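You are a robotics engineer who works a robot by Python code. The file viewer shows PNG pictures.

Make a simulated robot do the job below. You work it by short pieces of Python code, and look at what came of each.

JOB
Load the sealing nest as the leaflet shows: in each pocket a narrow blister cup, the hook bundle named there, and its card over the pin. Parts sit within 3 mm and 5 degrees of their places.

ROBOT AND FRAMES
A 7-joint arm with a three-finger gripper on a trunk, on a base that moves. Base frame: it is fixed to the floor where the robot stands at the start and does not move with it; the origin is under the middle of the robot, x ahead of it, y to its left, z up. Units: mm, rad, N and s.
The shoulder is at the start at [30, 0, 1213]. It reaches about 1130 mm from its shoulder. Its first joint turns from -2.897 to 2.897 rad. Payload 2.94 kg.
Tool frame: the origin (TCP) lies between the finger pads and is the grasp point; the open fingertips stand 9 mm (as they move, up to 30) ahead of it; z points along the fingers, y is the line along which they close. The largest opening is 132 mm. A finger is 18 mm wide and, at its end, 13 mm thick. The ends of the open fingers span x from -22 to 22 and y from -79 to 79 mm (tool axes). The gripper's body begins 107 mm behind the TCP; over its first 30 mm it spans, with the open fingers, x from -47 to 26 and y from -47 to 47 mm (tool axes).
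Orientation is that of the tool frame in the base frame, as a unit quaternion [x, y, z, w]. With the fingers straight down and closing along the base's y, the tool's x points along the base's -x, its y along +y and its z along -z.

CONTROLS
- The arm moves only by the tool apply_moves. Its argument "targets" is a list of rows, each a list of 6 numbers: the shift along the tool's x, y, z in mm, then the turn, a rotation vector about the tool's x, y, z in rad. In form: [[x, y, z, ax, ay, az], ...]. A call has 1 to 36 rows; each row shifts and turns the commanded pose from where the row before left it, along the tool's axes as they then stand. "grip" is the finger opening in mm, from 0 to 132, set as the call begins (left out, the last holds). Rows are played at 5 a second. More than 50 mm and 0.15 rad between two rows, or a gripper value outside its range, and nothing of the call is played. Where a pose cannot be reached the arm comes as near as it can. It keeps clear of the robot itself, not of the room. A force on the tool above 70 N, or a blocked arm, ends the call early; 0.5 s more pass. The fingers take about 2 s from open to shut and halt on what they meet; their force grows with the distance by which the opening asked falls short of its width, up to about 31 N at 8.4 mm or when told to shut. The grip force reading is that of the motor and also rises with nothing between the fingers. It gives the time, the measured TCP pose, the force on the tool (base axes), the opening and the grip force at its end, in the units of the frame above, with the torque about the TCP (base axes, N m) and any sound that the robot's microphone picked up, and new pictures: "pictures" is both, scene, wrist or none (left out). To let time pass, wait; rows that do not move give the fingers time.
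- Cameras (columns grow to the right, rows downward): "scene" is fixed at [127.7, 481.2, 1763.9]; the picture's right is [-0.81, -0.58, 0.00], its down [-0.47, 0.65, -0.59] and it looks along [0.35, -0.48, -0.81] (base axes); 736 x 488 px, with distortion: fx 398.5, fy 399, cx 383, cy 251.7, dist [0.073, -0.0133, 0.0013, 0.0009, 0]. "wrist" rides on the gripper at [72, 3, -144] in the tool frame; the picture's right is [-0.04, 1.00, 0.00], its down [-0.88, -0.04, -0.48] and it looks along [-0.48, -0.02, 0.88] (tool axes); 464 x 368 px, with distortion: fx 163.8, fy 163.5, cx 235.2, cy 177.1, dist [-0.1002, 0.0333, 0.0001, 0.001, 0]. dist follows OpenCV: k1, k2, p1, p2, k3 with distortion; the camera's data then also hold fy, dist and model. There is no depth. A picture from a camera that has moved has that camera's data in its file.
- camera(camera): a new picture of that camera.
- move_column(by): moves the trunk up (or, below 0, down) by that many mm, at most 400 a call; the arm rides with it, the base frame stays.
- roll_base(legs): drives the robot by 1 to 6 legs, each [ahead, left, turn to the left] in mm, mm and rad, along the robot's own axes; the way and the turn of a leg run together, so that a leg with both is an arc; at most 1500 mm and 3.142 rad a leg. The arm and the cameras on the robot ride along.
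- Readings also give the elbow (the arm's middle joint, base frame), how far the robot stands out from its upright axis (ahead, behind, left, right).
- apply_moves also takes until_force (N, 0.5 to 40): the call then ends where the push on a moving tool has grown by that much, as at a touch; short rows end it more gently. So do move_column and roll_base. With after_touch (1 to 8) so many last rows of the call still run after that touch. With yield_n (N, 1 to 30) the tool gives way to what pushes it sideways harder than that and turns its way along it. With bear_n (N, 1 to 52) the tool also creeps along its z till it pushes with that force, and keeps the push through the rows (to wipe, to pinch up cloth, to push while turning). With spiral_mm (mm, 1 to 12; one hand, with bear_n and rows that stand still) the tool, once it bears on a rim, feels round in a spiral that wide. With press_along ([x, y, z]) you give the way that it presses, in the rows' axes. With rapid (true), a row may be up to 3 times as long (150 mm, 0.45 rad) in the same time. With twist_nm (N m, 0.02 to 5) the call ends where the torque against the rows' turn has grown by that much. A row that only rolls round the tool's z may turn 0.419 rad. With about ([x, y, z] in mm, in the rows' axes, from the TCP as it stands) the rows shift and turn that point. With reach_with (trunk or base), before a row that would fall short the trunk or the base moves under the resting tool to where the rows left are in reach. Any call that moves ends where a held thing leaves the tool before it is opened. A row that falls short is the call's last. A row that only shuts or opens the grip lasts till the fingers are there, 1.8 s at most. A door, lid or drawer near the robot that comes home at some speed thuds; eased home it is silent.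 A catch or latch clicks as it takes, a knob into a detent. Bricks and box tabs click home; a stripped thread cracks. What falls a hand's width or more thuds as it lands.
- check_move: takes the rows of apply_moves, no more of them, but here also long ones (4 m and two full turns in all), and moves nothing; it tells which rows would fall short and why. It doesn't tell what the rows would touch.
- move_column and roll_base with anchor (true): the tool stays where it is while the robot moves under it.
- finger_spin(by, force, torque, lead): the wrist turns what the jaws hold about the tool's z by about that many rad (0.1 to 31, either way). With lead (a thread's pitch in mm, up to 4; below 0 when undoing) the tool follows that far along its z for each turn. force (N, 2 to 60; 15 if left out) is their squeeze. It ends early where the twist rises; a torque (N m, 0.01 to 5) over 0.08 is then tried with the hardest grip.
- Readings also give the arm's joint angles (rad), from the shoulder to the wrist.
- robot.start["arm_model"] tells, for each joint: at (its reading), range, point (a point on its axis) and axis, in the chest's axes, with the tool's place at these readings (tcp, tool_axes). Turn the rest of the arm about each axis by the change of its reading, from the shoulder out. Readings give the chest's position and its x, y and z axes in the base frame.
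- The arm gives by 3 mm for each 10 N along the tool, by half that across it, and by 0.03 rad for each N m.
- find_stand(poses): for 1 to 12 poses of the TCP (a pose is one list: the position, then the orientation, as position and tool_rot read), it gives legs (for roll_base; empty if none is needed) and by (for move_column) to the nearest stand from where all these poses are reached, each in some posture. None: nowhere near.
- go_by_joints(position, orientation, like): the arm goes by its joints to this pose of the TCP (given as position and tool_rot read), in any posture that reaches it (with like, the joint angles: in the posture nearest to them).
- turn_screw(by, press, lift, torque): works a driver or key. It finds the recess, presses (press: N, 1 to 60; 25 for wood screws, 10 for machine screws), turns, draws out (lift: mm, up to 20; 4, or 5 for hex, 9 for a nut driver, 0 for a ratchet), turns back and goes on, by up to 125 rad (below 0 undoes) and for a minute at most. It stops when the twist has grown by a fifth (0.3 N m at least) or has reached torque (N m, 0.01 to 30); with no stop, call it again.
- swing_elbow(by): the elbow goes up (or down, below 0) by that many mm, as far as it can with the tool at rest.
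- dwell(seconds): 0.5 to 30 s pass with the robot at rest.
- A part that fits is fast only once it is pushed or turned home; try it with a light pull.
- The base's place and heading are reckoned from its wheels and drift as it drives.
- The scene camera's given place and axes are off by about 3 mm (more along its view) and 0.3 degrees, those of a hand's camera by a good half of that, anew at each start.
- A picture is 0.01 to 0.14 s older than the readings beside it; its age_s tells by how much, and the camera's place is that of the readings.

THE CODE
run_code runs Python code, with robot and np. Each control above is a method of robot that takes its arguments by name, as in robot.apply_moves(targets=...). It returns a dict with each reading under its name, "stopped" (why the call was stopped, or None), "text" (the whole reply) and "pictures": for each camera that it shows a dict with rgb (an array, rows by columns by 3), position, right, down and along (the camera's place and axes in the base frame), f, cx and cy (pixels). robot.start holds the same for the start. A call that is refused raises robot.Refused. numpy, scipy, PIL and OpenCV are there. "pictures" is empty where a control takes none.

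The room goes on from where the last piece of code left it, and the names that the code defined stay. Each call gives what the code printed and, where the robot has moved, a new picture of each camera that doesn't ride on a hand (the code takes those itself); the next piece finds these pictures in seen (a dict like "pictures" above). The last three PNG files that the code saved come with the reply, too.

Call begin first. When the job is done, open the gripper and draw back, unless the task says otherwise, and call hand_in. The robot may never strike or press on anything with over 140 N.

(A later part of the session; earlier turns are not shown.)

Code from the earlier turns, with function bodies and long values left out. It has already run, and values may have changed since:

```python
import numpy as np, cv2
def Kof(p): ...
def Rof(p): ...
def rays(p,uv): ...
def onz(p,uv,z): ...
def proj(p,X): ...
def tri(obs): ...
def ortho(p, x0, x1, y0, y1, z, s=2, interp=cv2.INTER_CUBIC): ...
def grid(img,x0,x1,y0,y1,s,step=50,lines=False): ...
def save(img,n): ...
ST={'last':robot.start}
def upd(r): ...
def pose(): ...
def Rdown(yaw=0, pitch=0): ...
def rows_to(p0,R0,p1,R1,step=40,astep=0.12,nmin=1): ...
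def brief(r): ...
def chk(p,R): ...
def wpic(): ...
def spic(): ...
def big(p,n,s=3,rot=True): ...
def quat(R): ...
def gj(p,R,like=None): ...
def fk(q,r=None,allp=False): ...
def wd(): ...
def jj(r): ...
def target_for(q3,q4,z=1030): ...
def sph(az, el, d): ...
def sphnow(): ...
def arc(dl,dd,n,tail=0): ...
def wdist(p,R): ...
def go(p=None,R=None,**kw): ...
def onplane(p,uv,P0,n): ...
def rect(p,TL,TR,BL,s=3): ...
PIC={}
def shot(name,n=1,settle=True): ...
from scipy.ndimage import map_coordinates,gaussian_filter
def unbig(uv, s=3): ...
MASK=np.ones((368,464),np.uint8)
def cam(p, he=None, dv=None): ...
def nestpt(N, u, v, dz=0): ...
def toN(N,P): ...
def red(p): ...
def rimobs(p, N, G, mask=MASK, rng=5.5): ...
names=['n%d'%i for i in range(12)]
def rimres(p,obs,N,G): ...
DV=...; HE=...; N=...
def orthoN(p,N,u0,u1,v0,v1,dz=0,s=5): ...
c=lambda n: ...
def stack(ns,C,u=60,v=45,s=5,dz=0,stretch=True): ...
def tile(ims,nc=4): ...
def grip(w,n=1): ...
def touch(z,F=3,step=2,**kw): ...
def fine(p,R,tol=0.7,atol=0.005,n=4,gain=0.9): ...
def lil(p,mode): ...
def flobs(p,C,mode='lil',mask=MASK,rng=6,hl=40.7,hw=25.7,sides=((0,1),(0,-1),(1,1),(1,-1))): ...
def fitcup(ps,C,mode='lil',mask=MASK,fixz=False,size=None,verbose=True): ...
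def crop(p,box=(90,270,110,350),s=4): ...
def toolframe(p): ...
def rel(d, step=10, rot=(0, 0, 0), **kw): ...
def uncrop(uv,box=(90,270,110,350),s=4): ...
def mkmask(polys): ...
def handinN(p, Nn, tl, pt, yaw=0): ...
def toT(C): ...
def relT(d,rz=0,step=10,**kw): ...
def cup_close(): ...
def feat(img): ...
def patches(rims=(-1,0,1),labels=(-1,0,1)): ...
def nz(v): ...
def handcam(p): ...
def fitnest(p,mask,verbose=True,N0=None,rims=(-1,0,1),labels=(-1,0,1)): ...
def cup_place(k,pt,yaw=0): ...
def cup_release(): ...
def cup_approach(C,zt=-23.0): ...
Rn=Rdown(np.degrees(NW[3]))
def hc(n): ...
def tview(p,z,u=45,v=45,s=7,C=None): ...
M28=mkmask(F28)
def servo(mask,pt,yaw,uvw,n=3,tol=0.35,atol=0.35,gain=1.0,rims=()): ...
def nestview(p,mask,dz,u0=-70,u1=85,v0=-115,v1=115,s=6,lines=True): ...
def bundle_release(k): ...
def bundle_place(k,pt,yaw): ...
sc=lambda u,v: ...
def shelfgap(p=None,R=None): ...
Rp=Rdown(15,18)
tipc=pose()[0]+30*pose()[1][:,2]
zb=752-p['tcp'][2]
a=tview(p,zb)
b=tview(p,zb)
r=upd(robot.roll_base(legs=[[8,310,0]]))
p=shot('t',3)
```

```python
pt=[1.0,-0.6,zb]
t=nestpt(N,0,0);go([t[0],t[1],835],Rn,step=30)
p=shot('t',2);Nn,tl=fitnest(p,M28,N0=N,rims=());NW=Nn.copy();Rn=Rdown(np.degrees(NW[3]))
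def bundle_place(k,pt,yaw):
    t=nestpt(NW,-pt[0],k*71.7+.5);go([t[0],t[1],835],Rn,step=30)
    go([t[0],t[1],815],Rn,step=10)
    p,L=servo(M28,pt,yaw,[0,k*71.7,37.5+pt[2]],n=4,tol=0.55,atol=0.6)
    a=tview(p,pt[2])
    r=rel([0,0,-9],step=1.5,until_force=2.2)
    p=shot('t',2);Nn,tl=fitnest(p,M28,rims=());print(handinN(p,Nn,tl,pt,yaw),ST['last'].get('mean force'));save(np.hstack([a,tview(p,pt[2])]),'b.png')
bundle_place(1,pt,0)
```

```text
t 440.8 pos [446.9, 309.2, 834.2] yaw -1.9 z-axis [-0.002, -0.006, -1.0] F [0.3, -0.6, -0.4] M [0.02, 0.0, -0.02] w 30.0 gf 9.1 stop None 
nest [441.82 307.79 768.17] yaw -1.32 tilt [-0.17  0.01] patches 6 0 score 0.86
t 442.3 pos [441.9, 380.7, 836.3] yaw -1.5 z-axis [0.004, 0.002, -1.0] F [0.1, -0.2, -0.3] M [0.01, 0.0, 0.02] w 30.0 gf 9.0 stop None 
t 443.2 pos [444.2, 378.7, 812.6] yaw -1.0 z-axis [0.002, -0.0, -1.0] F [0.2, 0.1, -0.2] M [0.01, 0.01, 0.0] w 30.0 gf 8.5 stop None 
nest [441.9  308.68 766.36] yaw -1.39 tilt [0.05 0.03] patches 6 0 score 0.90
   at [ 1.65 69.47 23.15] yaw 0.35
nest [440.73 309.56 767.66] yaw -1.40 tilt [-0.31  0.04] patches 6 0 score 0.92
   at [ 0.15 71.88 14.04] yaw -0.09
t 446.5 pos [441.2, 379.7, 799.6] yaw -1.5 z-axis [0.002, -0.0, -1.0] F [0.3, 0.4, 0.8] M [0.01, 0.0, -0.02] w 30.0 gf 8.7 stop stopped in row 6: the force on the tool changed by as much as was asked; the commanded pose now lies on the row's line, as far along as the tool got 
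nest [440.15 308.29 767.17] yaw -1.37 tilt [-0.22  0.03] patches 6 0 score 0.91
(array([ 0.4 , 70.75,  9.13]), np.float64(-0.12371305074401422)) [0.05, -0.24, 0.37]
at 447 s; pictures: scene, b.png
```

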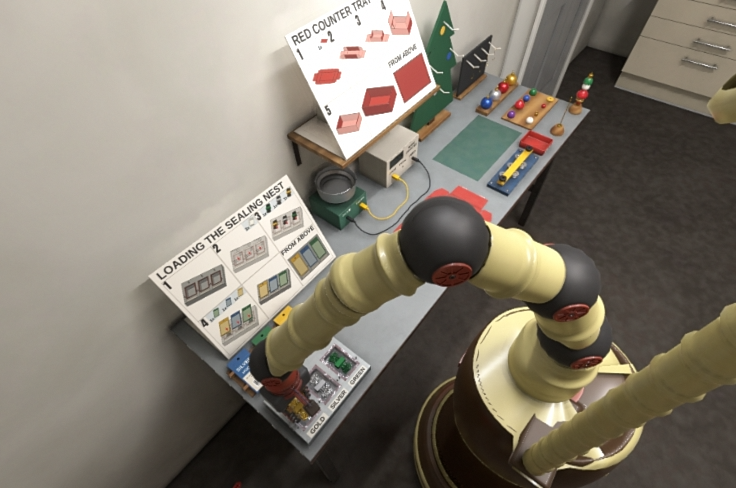

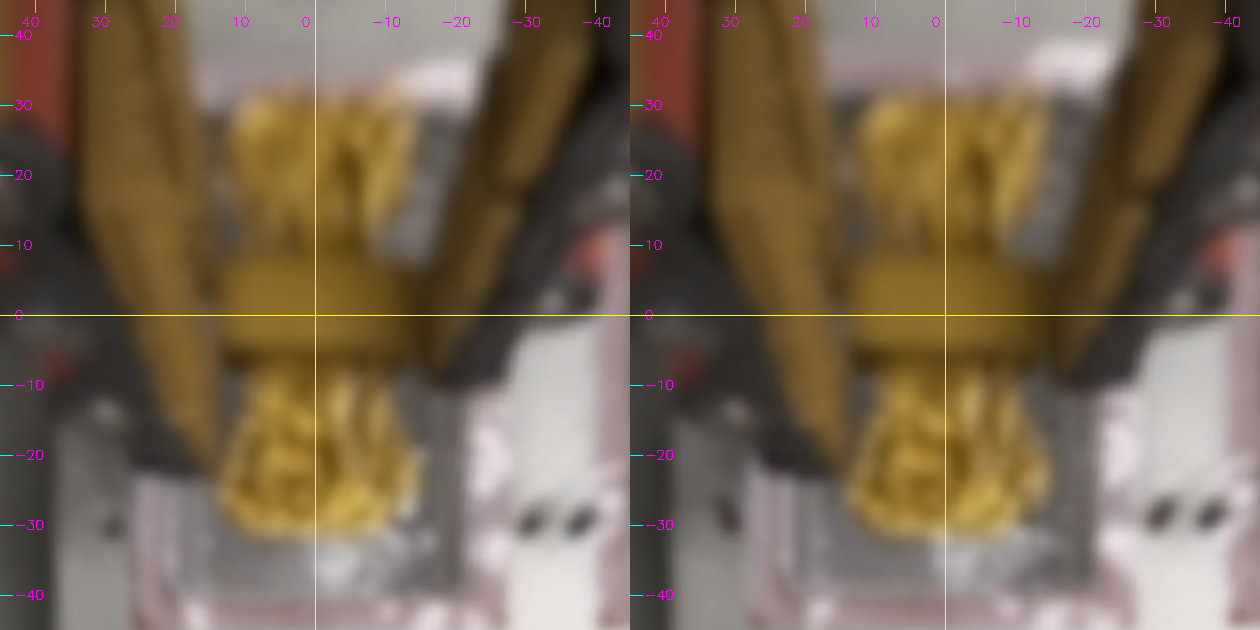

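```python
rel([0,0.7,1.5]);grip(38,4)
rel([0,0,25],step=5);grip(132,2)
ims=[]
for k in(1,0,-1):
    t=nestpt(NW,71,k*71.7-3);go([t[0],t[1],815],Rn)
    p=shot('bd%d'%k,3)
    ims.append(nestview(p,MASK,-5,-50,50,k*72-36,k*72+36,8))
save(np.hstack(ims),'a.png')
```

```text
t 447.5 pos [442.6, 382.4, 800.8] yaw -1.5 z-axis [0.002, 0.002, -1.0] F [0.9, 0.2, 0.0] M [0.0, -0.01, 0.02] w 30.0 gf 8.8 stop None 
t 449.1 pos [442.7, 382.6, 800.9] yaw -1.5 z-axis [0.002, -0.0, -1.0] F [0.0, 0.1, 0.1] M [0.05, 0.0, -0.01] w 37.5 gf 0.1 stop None 
t 450.5 pos [441.8, 381.4, 825.8] yaw -1.5 z-axis [0.002, -0.0, -1.0] F [-0.2, 0.3, 0.3] M [-0.01, -0.01, 0.01] w 37.5 gf 0.1 stop None 
t 452.5 pos [442.0, 381.8, 825.7] yaw -1.5 z-axis [0.002, -0.0, -1.0] F [-1.0, -0.3, -0.9] M [0.01, -0.02, -0.01] w 131.4 gf 0.0 stop None 
t 453.4 pos [514.6, 373.4, 813.9] yaw -0.9 z-axis [-0.008, -0.002, -1.0] F [-0.1, 0.4, -0.6] M [0.02, -0.02, -0.03] w 131.4 gf 0.1 stop None 
nest [441.61 308.22 767.01] yaw -1.26 tilt [-0.32 -0.03] patches 6 0 score 0.88
t 454.7 pos [512.9, 303.3, 815.6] yaw -1.5 z-axis [0.002, 0.006, -1.0] F [-0.2, -0.2, 0.2] M [0.01, -0.01, -0.04] w 131.4 gf 0.0 stop None 
nest [442.33 309.02 766.83] yaw -1.38 tilt [-0.21 -0.06] patches 6 0 score 0.90
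t 456.1 pos [509.8, 232.0, 815.3] yaw -1.4 z-axis [-0.0, -0.002, -1.0] F [1.0, 0.7, -0.5] M [-0.03, 0.0, 0.01] w 131.4 gf 0.0 stop None 
nest [444.97 333.84 729.81] yaw -1.44 tilt [ 0. -0.] patches 0 0 score 0.43
at 457 s; pictures: scene, a.png
```

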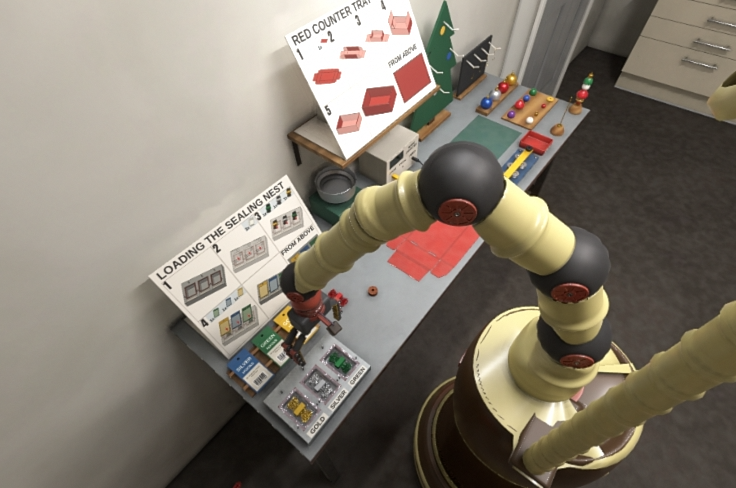

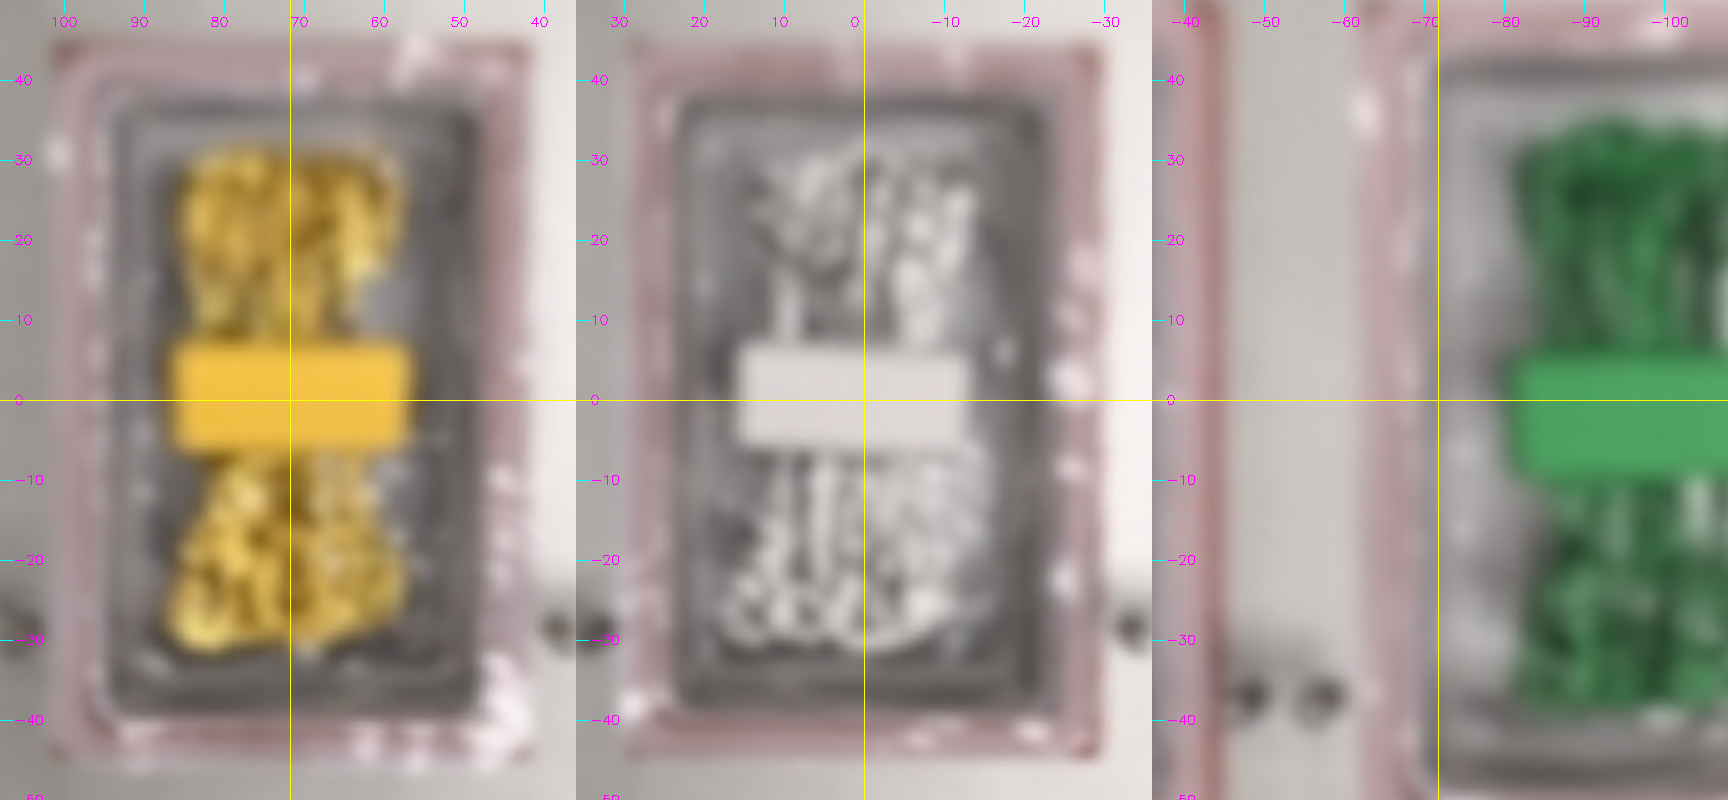

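```python
_fitnest=fitnest
def fitnest(p,mask,**kw):
    Nn,tl=_fitnest(p,mask,**kw)
    assert np.abs(Nn[:3]-NW[:3]).max()<6,'nest fit failed'
    return Nn,tl
t=nestpt(NW,40,-65);go([t[0],t[1],820],Rn)
p=shot('bd-1',3);save(nestview(p,MASK,-5),'a.png')
for i,(x,y) in enumerate([(600,235),(600,300),(600,375),(550,300),(640,300)]):
    go([x,y,825],Rn,step=25,quiet=True);p=shot('cd%d'%i,3)
    if i==1: big(p,'b.png')
go([590,300,830],Rdown(-60),quiet=True);shot('cd5',3)
go([590,300,830],Rdown(60),quiet=True);shot('cd6',3)
go([590,300,830],Rn)
big(PIC['cd6'],'c.png')
```

```text
t 457.9 pos [479.4, 241.1, 819.8] yaw -1.5 z-axis [-0.002, -0.004, -1.0] F [0.7, -0.4, -1.5] M [-0.01, 0.01, 0.0] w 131.4 gf 0.1 stop None 
nest [441.15 307.34 767.56] yaw -1.40 tilt [-0.16 -0.06] patches 6 0 score 0.95
t 476.9 pos [590.0, 299.1, 832.9] yaw -1.0 z-axis [0.004, -0.002, -1.0] F [-0.2, 0.0, 0.1] M [0.0, 0.0, -0.04] w 131.4 gf 0.1 stop None
at 477 s; pictures: scene, a.png, b.png, c.png
```

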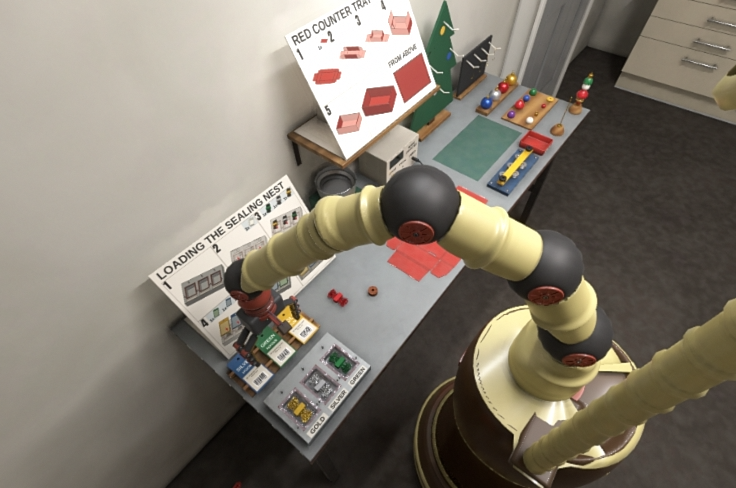

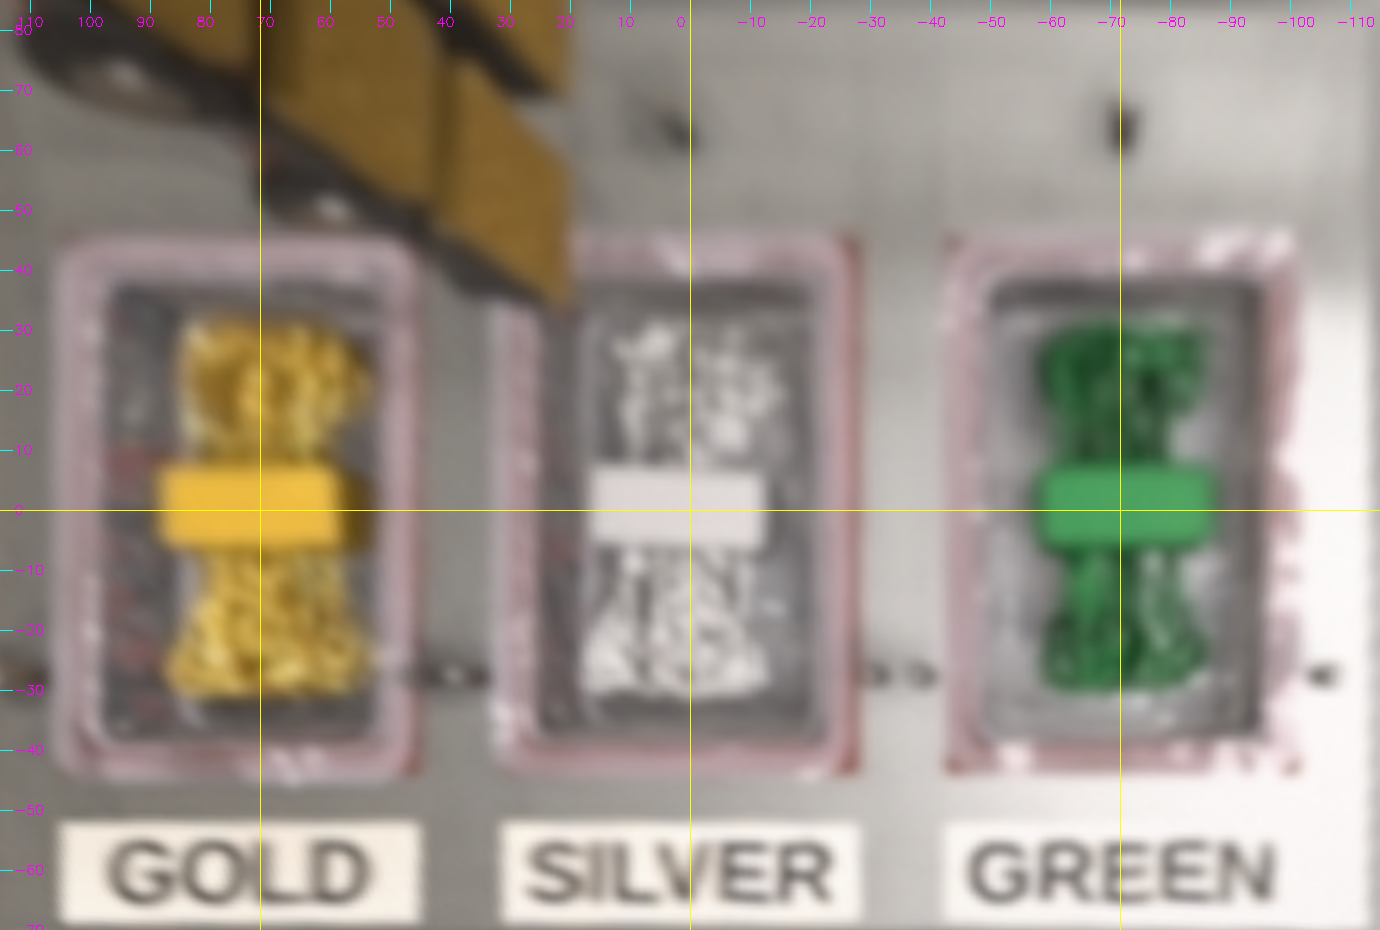

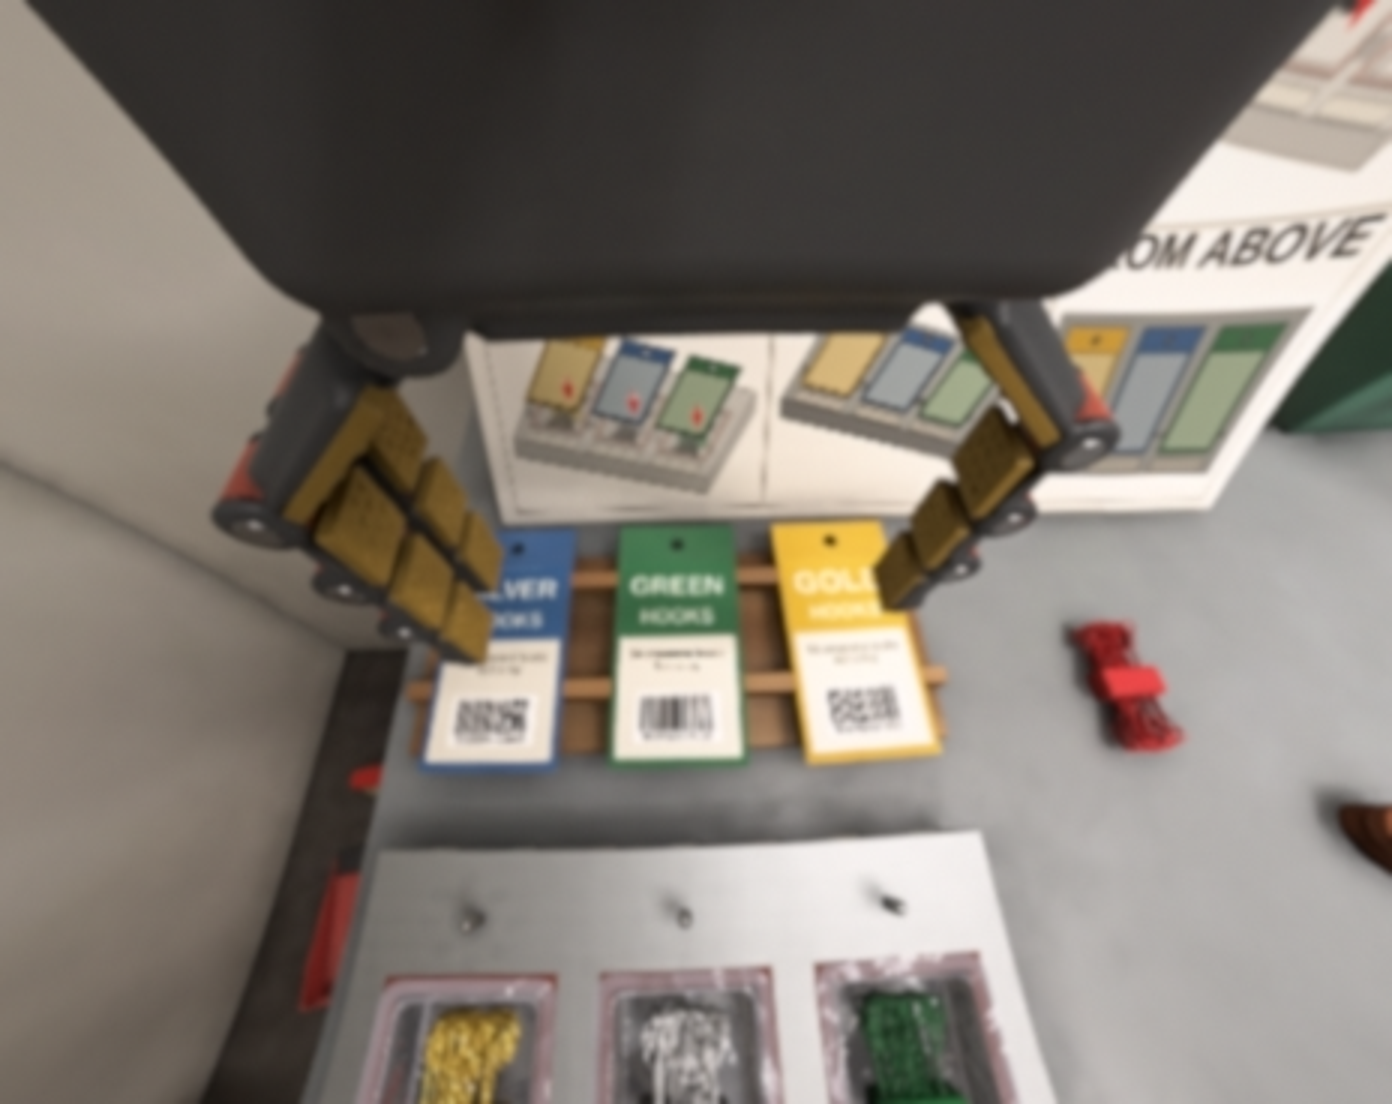

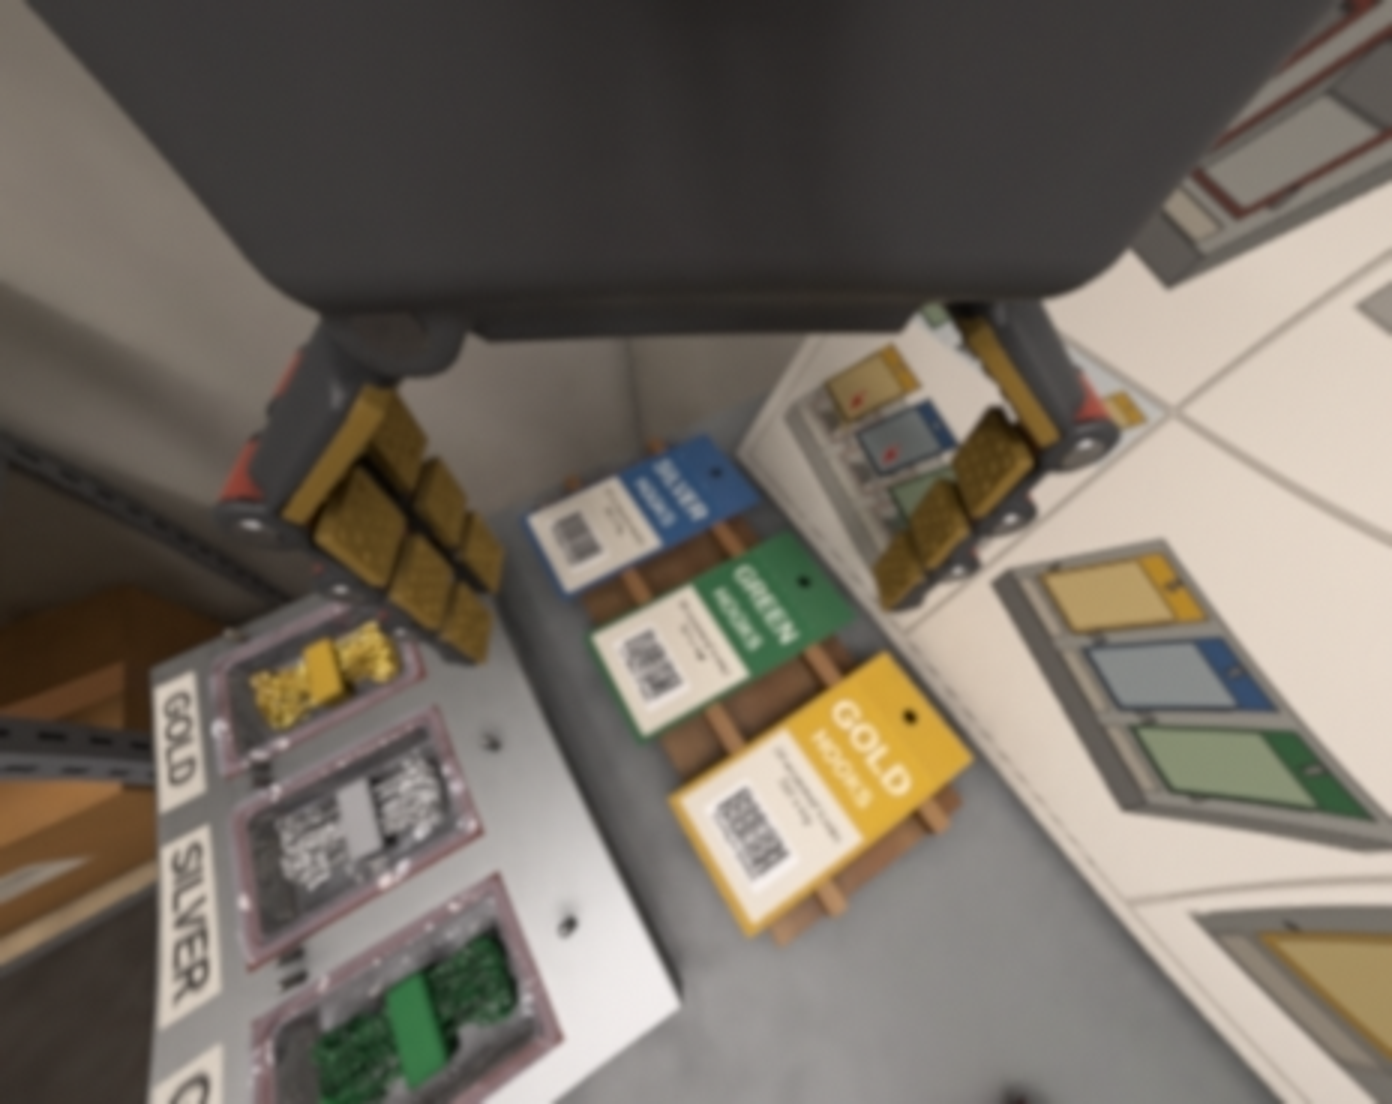

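```python
for nm,a,b in[('gold hole',(829,540),(909,717)),('green hole',(677,544),(804,581)),('blue hole',(517,549),(716,471)),('gold NL',(807,766),(668,799)),('gold NR',(942,757),(752,940)),('green NL',(608,772),(588,631)),('green NR',(748,770),(643,745))]:
    print(nm,tri([(hc('cd1'),unbig(a)[0]),(hc('cd6'),unbig(b)[0])]))
def multi(ns,C,u0,u1,v0,v1,s=5,dz=0):
    acc=0;wt=0
    for n in ns:
        img,m=orthoN(hc(n),C,u0,u1,v0,v1,dz,s);acc=acc+img*m[...,None].astype(float);wt=wt+m
    return (acc/np.maximum(wt,1)[...,None]).astype(np.uint8)
cdn=['cd%d'%i for i in range(7)]
for z in(754,756,758,760,762,764):
    im=multi(cdn,np.array([0,0,z,0.]),550,690,170,430,2).astype(float)
    print(z,np.mean(np.abs(cv2.Laplacian(im,cv2.CV_64F))**2),np.mean(np.diff(im,axis=0)**2)+np.mean(np.diff(im,axis=1)**2))
save(grid(multi(cdn,np.array([0,0,759,0.]),545,695,170,430,6),545,695,170,430,6,10),'a.png')
```

```text
gold hole (array([655.25, 224.76, 758.61]), [[0.0, 0.0], [0.0, -0.0]])
green hole (array([657.24, 301.67, 759.01]), [[0.1, 0.2], [0.1, -0.2]])
blue hole (array([659.78, 382.09, 757.96]), [[0.1, 0.3], [0.2, -0.3]])
gold NL (array([549.86, 253.79, 755.52]), [[0.2, 0.5], [0.3, -0.4]])
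gold NR (array([549.59, 194.06, 751.84]), [[0.5, 0.9], [0.7, -1.0]])
green NL (array([554.35, 335.62, 756.04]), [[0.6, 2.1], [1.3, -1.4]])
green NR (array([551.25, 278.05, 752.32]), [[0.5, 1.2], [0.8, -0.9]])
754 4.170961538461539 23.383019873580196
756 4.333617216117216 24.453239077791565
758 4.371927655677656 24.388377174858622
760 4.339455128205128 23.14457490010352
762 4.286078296703296 21.153296422502088
764 4.188784340659341 18.97576218282446
at 477 s; pictures: a.png
```

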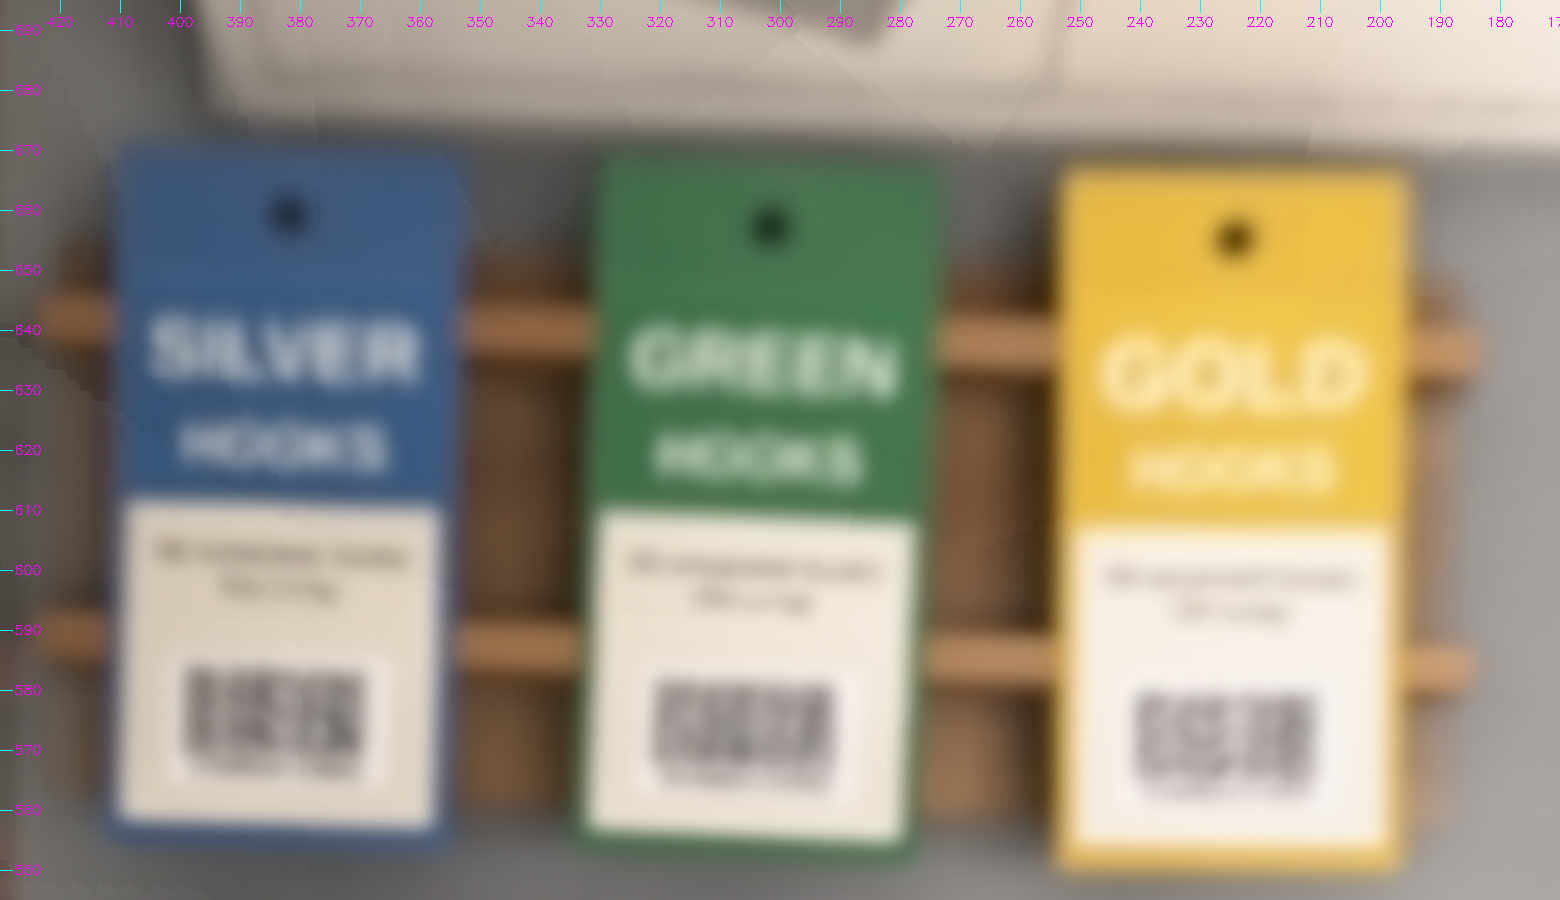

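```python
go([630,262,805],Rdown(-91.4),step=15,grip=132) if False else None
go([580,262,830],Rdown(-1.4),quiet=True)
go([608,300,830],Rdown(-91.4),grip=70);go([608,300,805],Rdown(-91.4),step=10);p=shot('r0',4);a=crop(p)
go([608,262,805],Rdown(-91.4),step=10);p=shot('r1',4);b=crop(p,(150,330,110,350))
go([600,300,835],Rdown(-91.4),step=10,quiet=True);go([600,300,835],Rn)
save(np.hstack([a,b]),'a.png')
import matplotlib;matplotlib.use('Agg');import matplotlib.pyplot as plt
fig,ax=plt.subplots(2,1,figsize=(14,9))
RK=np.array([611,303,756.,np.radians(-1.4)])
u=np.arange(-45,45,.1)
for j,v0 in enumerate((-39.5,40)):
    for n in['r0','r1','cd0','cd1','cd4']:
        U,V=np.meshgrid(u,v0+np.linspace(-4,4,9));uv=proj(hc(n),nestpt(RK,U,V).reshape(-1,3))
        ax[j].plot(u,map_coordinates(PIC[n]['rgb'][...,0].astype(float),uv[:,::-1].T,order=3).reshape(U.shape).mean(0),label=n)
    ax[j].legend();ax[j].set_xticks(np.arange(-44,45,2));ax[j].grid()
plt.tight_layout();plt.savefig('b.png');plt.close()
```

```text
t 480.8 pos [610.4, 301.1, 831.6] yaw -91.3 z-axis [-0.007, -0.001, -1.0] F [0.6, -0.2, 0.0] M [0.05, 0.01, 0.01] w 70.0 gf 0.0 stop None 
t 481.9 pos [607.5, 300.4, 805.3] yaw -91.1 z-axis [0.0, 0.006, -1.0] F [0.0, 0.1, -0.6] M [-0.01, -0.03, -0.02] w 70.0 gf 0.0 stop None 
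t 483.7 pos [608.2, 260.9, 805.3] yaw -91.6 z-axis [0.004, -0.001, -1.0] F [1.1, 0.1, 0.5] M [0.02, -0.01, -0.01] w 70.0 gf 0.0 stop None 
t 488.8 pos [600.9, 299.9, 833.1] yaw -1.1 z-axis [-0.004, 0.002, -1.0] F [0.2, -1.2, 0.1] M [-0.01, -0.01, 0.0] w 70.0 gf 0.1 stop None 
Traceback (most recent call last):
  File "code77", line 8, in <module>
    import matplotlib;matplotlib.use('Agg');import matplotlib.pyplot as plt
    ^^^^^^^^^^^^^^^^^
ModuleNotFoundError: No module named 'matplotlib'
at 489 s; pictures: scene, a.png
```

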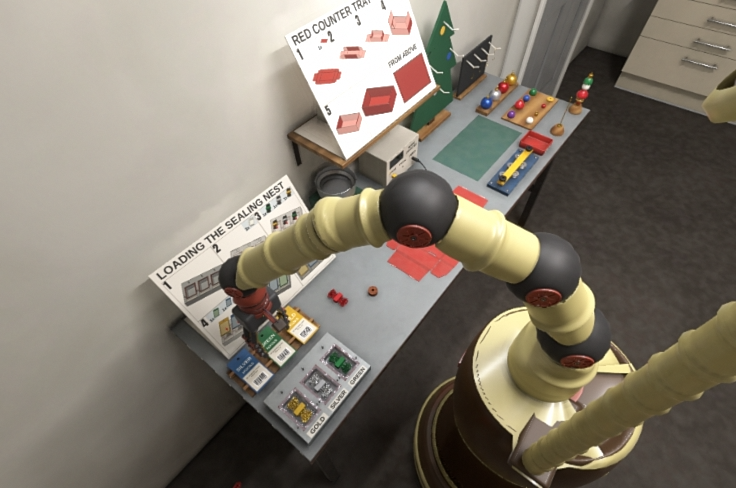

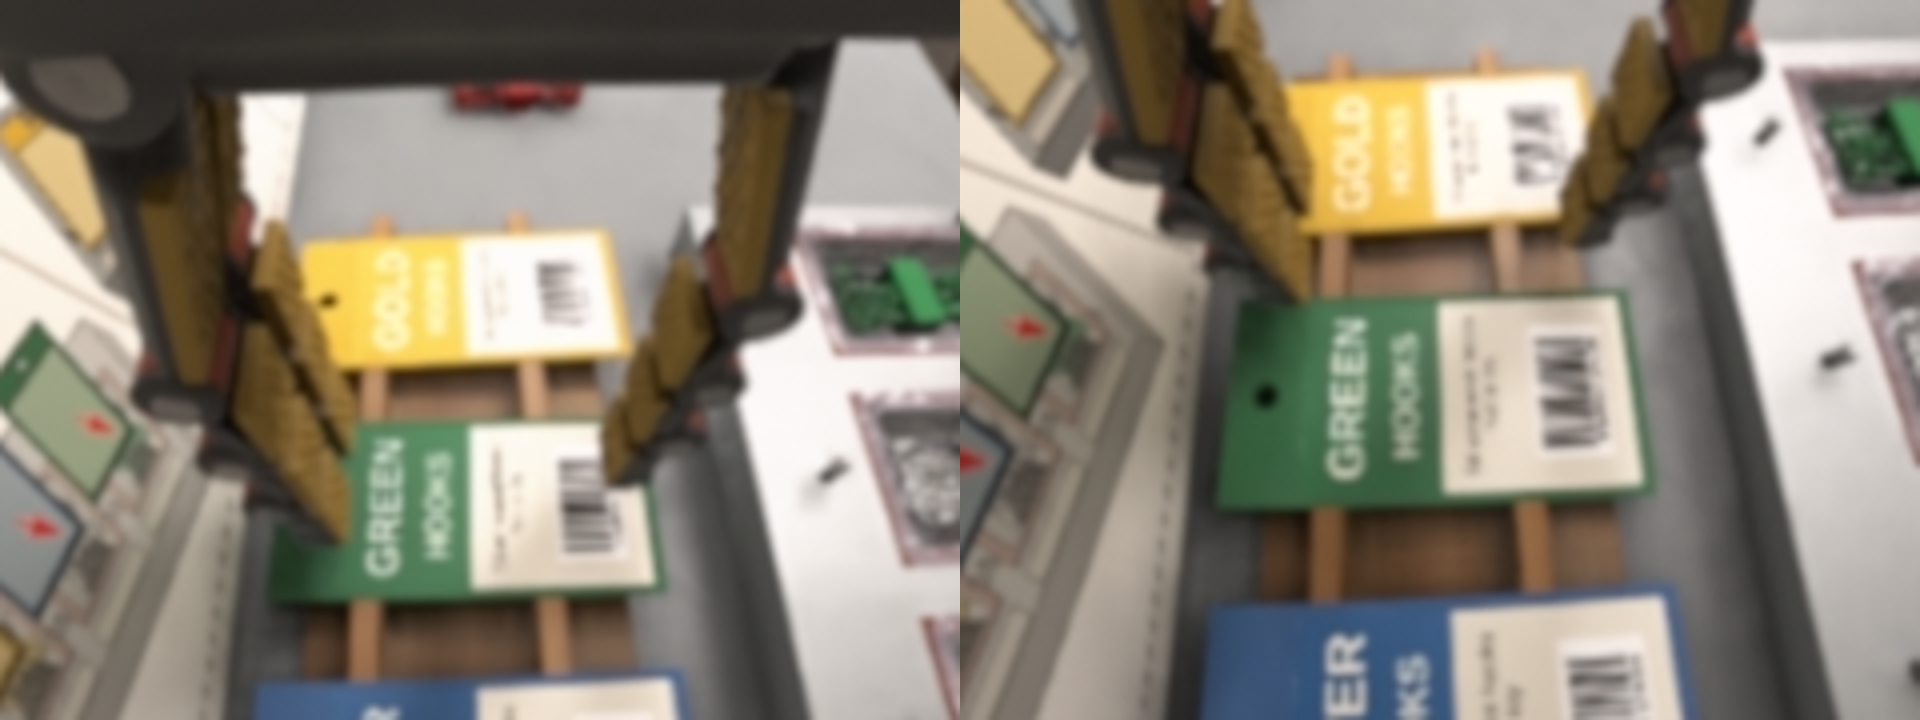

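```python
RK=np.array([611,303,756.,np.radians(-1.4)])
u=np.arange(-45,45,.1)
def edges(prof,u,cs):
    g=np.gradient(gaussian_filter(prof,4),u);out=[]
    for c0,sg in cs:
        m=np.abs(u-c0)<3;out.append(u[m][np.argmax(sg*g[m])])
    return np.array(out)
for v0 in(-39.5,40):
    for n in['r0','r1','cd0','cd1','cd2','cd4']:
        U,V=np.meshgrid(u,v0+np.linspace(-4,4,9));uv=proj(hc(n),nestpt(RK,U,V).reshape(-1,3))
        pr=map_coordinates(PIC[n]['rgb'][...,0].astype(float),uv[:,::-1].T,order=3).reshape(U.shape).mean(0)
        e=edges(pr,u,[(-29,1),(-21,-1),(24,1),(32,-1)]);print(v0,n,e,'gap %.1f pitch %.1f mid %.1f'%(e[2]-e[1],(e[2]+e[3]-e[0]-e[1])/2,e.mean()))
# finger pad plane view: y=+28.3 plane of picture g57
def padview(p,y,s=10):
    q=toolframe(p);X,Z=np.meshgrid(np.arange(-40,40,1/s),np.arange(20,-40,-1/s))
    uv=proj(q,np.c_[X.ravel(),np.full(X.size,y),Z.ravel()]).reshape(X.shape+(2,)).astype(np.float32)
    im=cv2.remap(p['rgb'],uv[...,0],uv[...,1],cv2.INTER_CUBIC);im=np.clip(im.astype(float)*1.5,0,255).astype(np.uint8)
    for x in(-22,0,22): cv2.line(im,(int((x+40)*s),0),(int((x+40)*s),im.shape[0]),(0,255,255),1)
    for z in(-30,-25,-20,-9): cv2.line(im,(0,int((20-z)*s)),(im.shape[1],int((20-z)*s)),(255,0,255),1)
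    return im
save(np.hstack([padview(PIC['g80'],39.8),padview(PIC['a0'],66.1)]),'a.png')
```

```text
-39.5 r0 [-27.5 -19.2  26.3  34.1] gap 45.5 pitch 53.6 mid 3.4
-39.5 r1 [-26.4 -19.3  26.9  34.8] gap 46.2 pitch 53.7 mid 4.0
-39.5 cd0 [-27.8 -19.9  25.2  33.8] gap 45.1 pitch 53.4 mid 2.8
-39.5 cd1 [-28.5 -20.4  24.4  33.3] gap 44.8 pitch 53.3 mid 2.2
-39.5 cd2 [-27.4 -18.9  25.5  34.2] gap 44.4 pitch 53.0 mid 3.4
-39.5 cd4 [-27.3 -19.9  25.5  33.9] gap 45.4 pitch 53.3 mid 3.1
40 r0 [-27.1 -19.4  26.6  34.4] gap 46.0 pitch 53.8 mid 3.6
40 r1 [-26.3 -18.9  26.9  34.9] gap 45.8 pitch 53.5 mid 4.2
40 cd0 [-27.9 -19.8  21.   30. ] gap 40.8 pitch 49.4 mid 0.8
40 cd1 [-28.4 -20.5  25.1  32.9] gap 45.6 pitch 53.5 mid 2.3
40 cd2 [-27.1 -19.1  26.3  34.6] gap 45.4 pitch 53.6 mid 3.7
40 cd4 [-27.6 -19.8  26.   33.8] gap 45.8 pitch 53.6 mid 3.1
at 489 s; pictures: a.png
```

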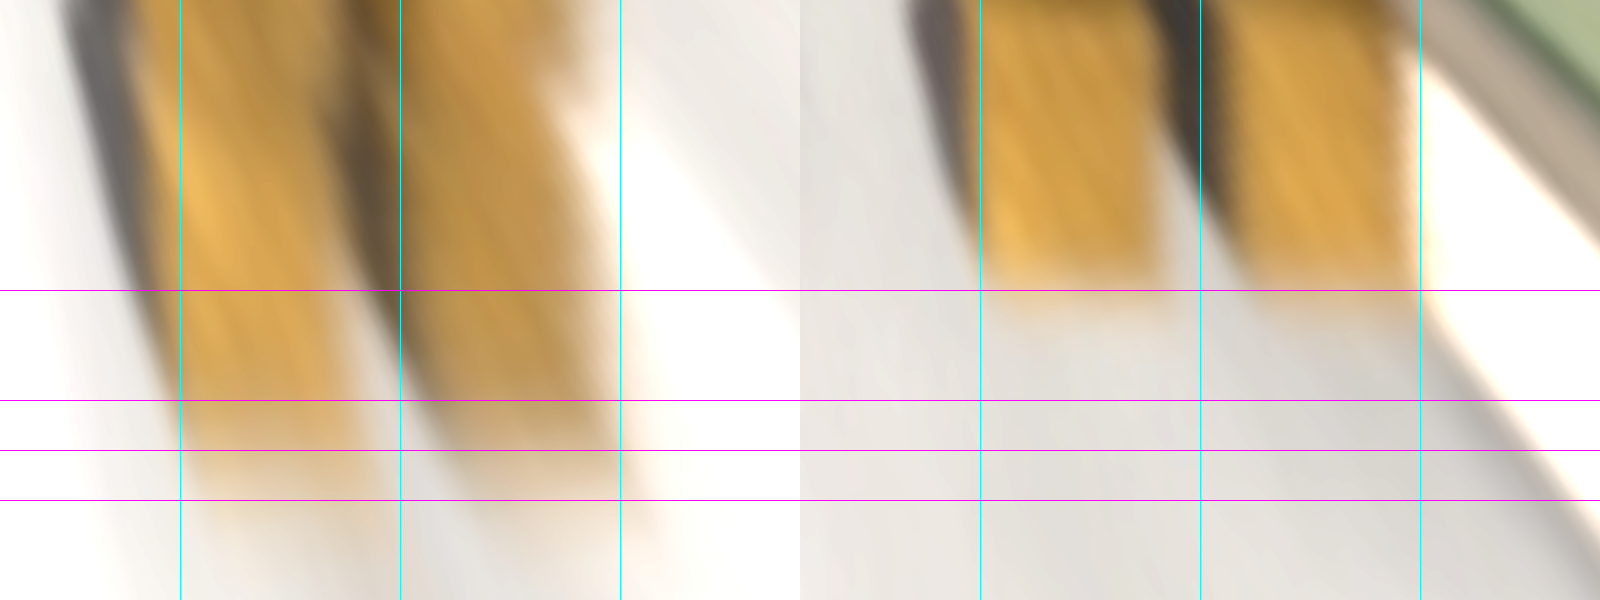

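```python
# pins: view in the vertical plane through the pin, square to the line of sight
def pinview(q,Nn,u,v,s=14):
    b=nestpt(Nn,u,v);d=b-q['position'];d[2]=0;d/=np.linalg.norm(d);e=np.array([d[1],-d[0],0])
    A,Z=np.meshgrid(np.arange(-8,8,1/s),np.arange(20,-6,-1/s))
    uv=proj(q,(b+A[...,None]*e+Z[...,None]*np.array([0,0,1.])).reshape(-1,3)).reshape(A.shape+(2,)).astype(np.float32)
    im=cv2.remap(q['rgb'],uv[...,0],uv[...,1],cv2.INTER_CUBIC).astype(float);lo,hi=im.min(),im.max();im=((im-lo)/(hi-lo)*255).astype(np.uint8)
    for z in(0,5,10,15): cv2.line(im,(0,int((20-z)*s)),(25,int((20-z)*s)),(255,0,255),1)
    for x in(-2,2): cv2.line(im,(int((x+8)*s),0),(int((x+8)*s),30),(0,255,255),1)
    return im
ims=[]
for n,uv_ in[('n0',(60,0)),('n0',(60,-71.7)),('n8',(60,0)),('n4',(60,71.7)),('n4',(60,0)),('n10',(60,-71.7)),('n10',(60,0)),('n1',(60,-71.7)),('n0',(-28,-103.7)),('n2',(-28,-103.7)),('n1',(-28,-103.7)),('n10',(-28,-103.7)),('n10',(-28,-32)),('n7',(-28,-32)),('n4',(-28,39.7)),('n7',(-28,32))]:
    i=names.index(n);ims.append(pinview(cam(PIC[n],HE,DV[i]),N,*uv_))
save(tile(ims,8),'a.png')
CARD={'gold':np.array([608.4,225.0,757.8,np.radians(-0.4)]),'green':np.array([610.3,303.8,757.8,np.radians(-2.5)]),'blue':np.array([612.3,383.0,757.8,np.radians(-1.3)])}
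REF={'gold':'cd0','green':'cd1','blue':'cd2'}
out=[]
for k in CARD:
    im=multi(cdn+['r0'][:0],CARD[k],-66,66,-36,36,7);im=grid(im,-66,66,-36,36,7,10)
    cv2.rectangle(im,(7*7,7*7),(65*7,125*7),(255,255,255),1);cv2.circle(im,(36*7,19*7),21,(255,255,255),1);out.append(im)
save(np.hstack(out),'b.png')
```

```text
at 489 s; pictures: a.png, b.png
```

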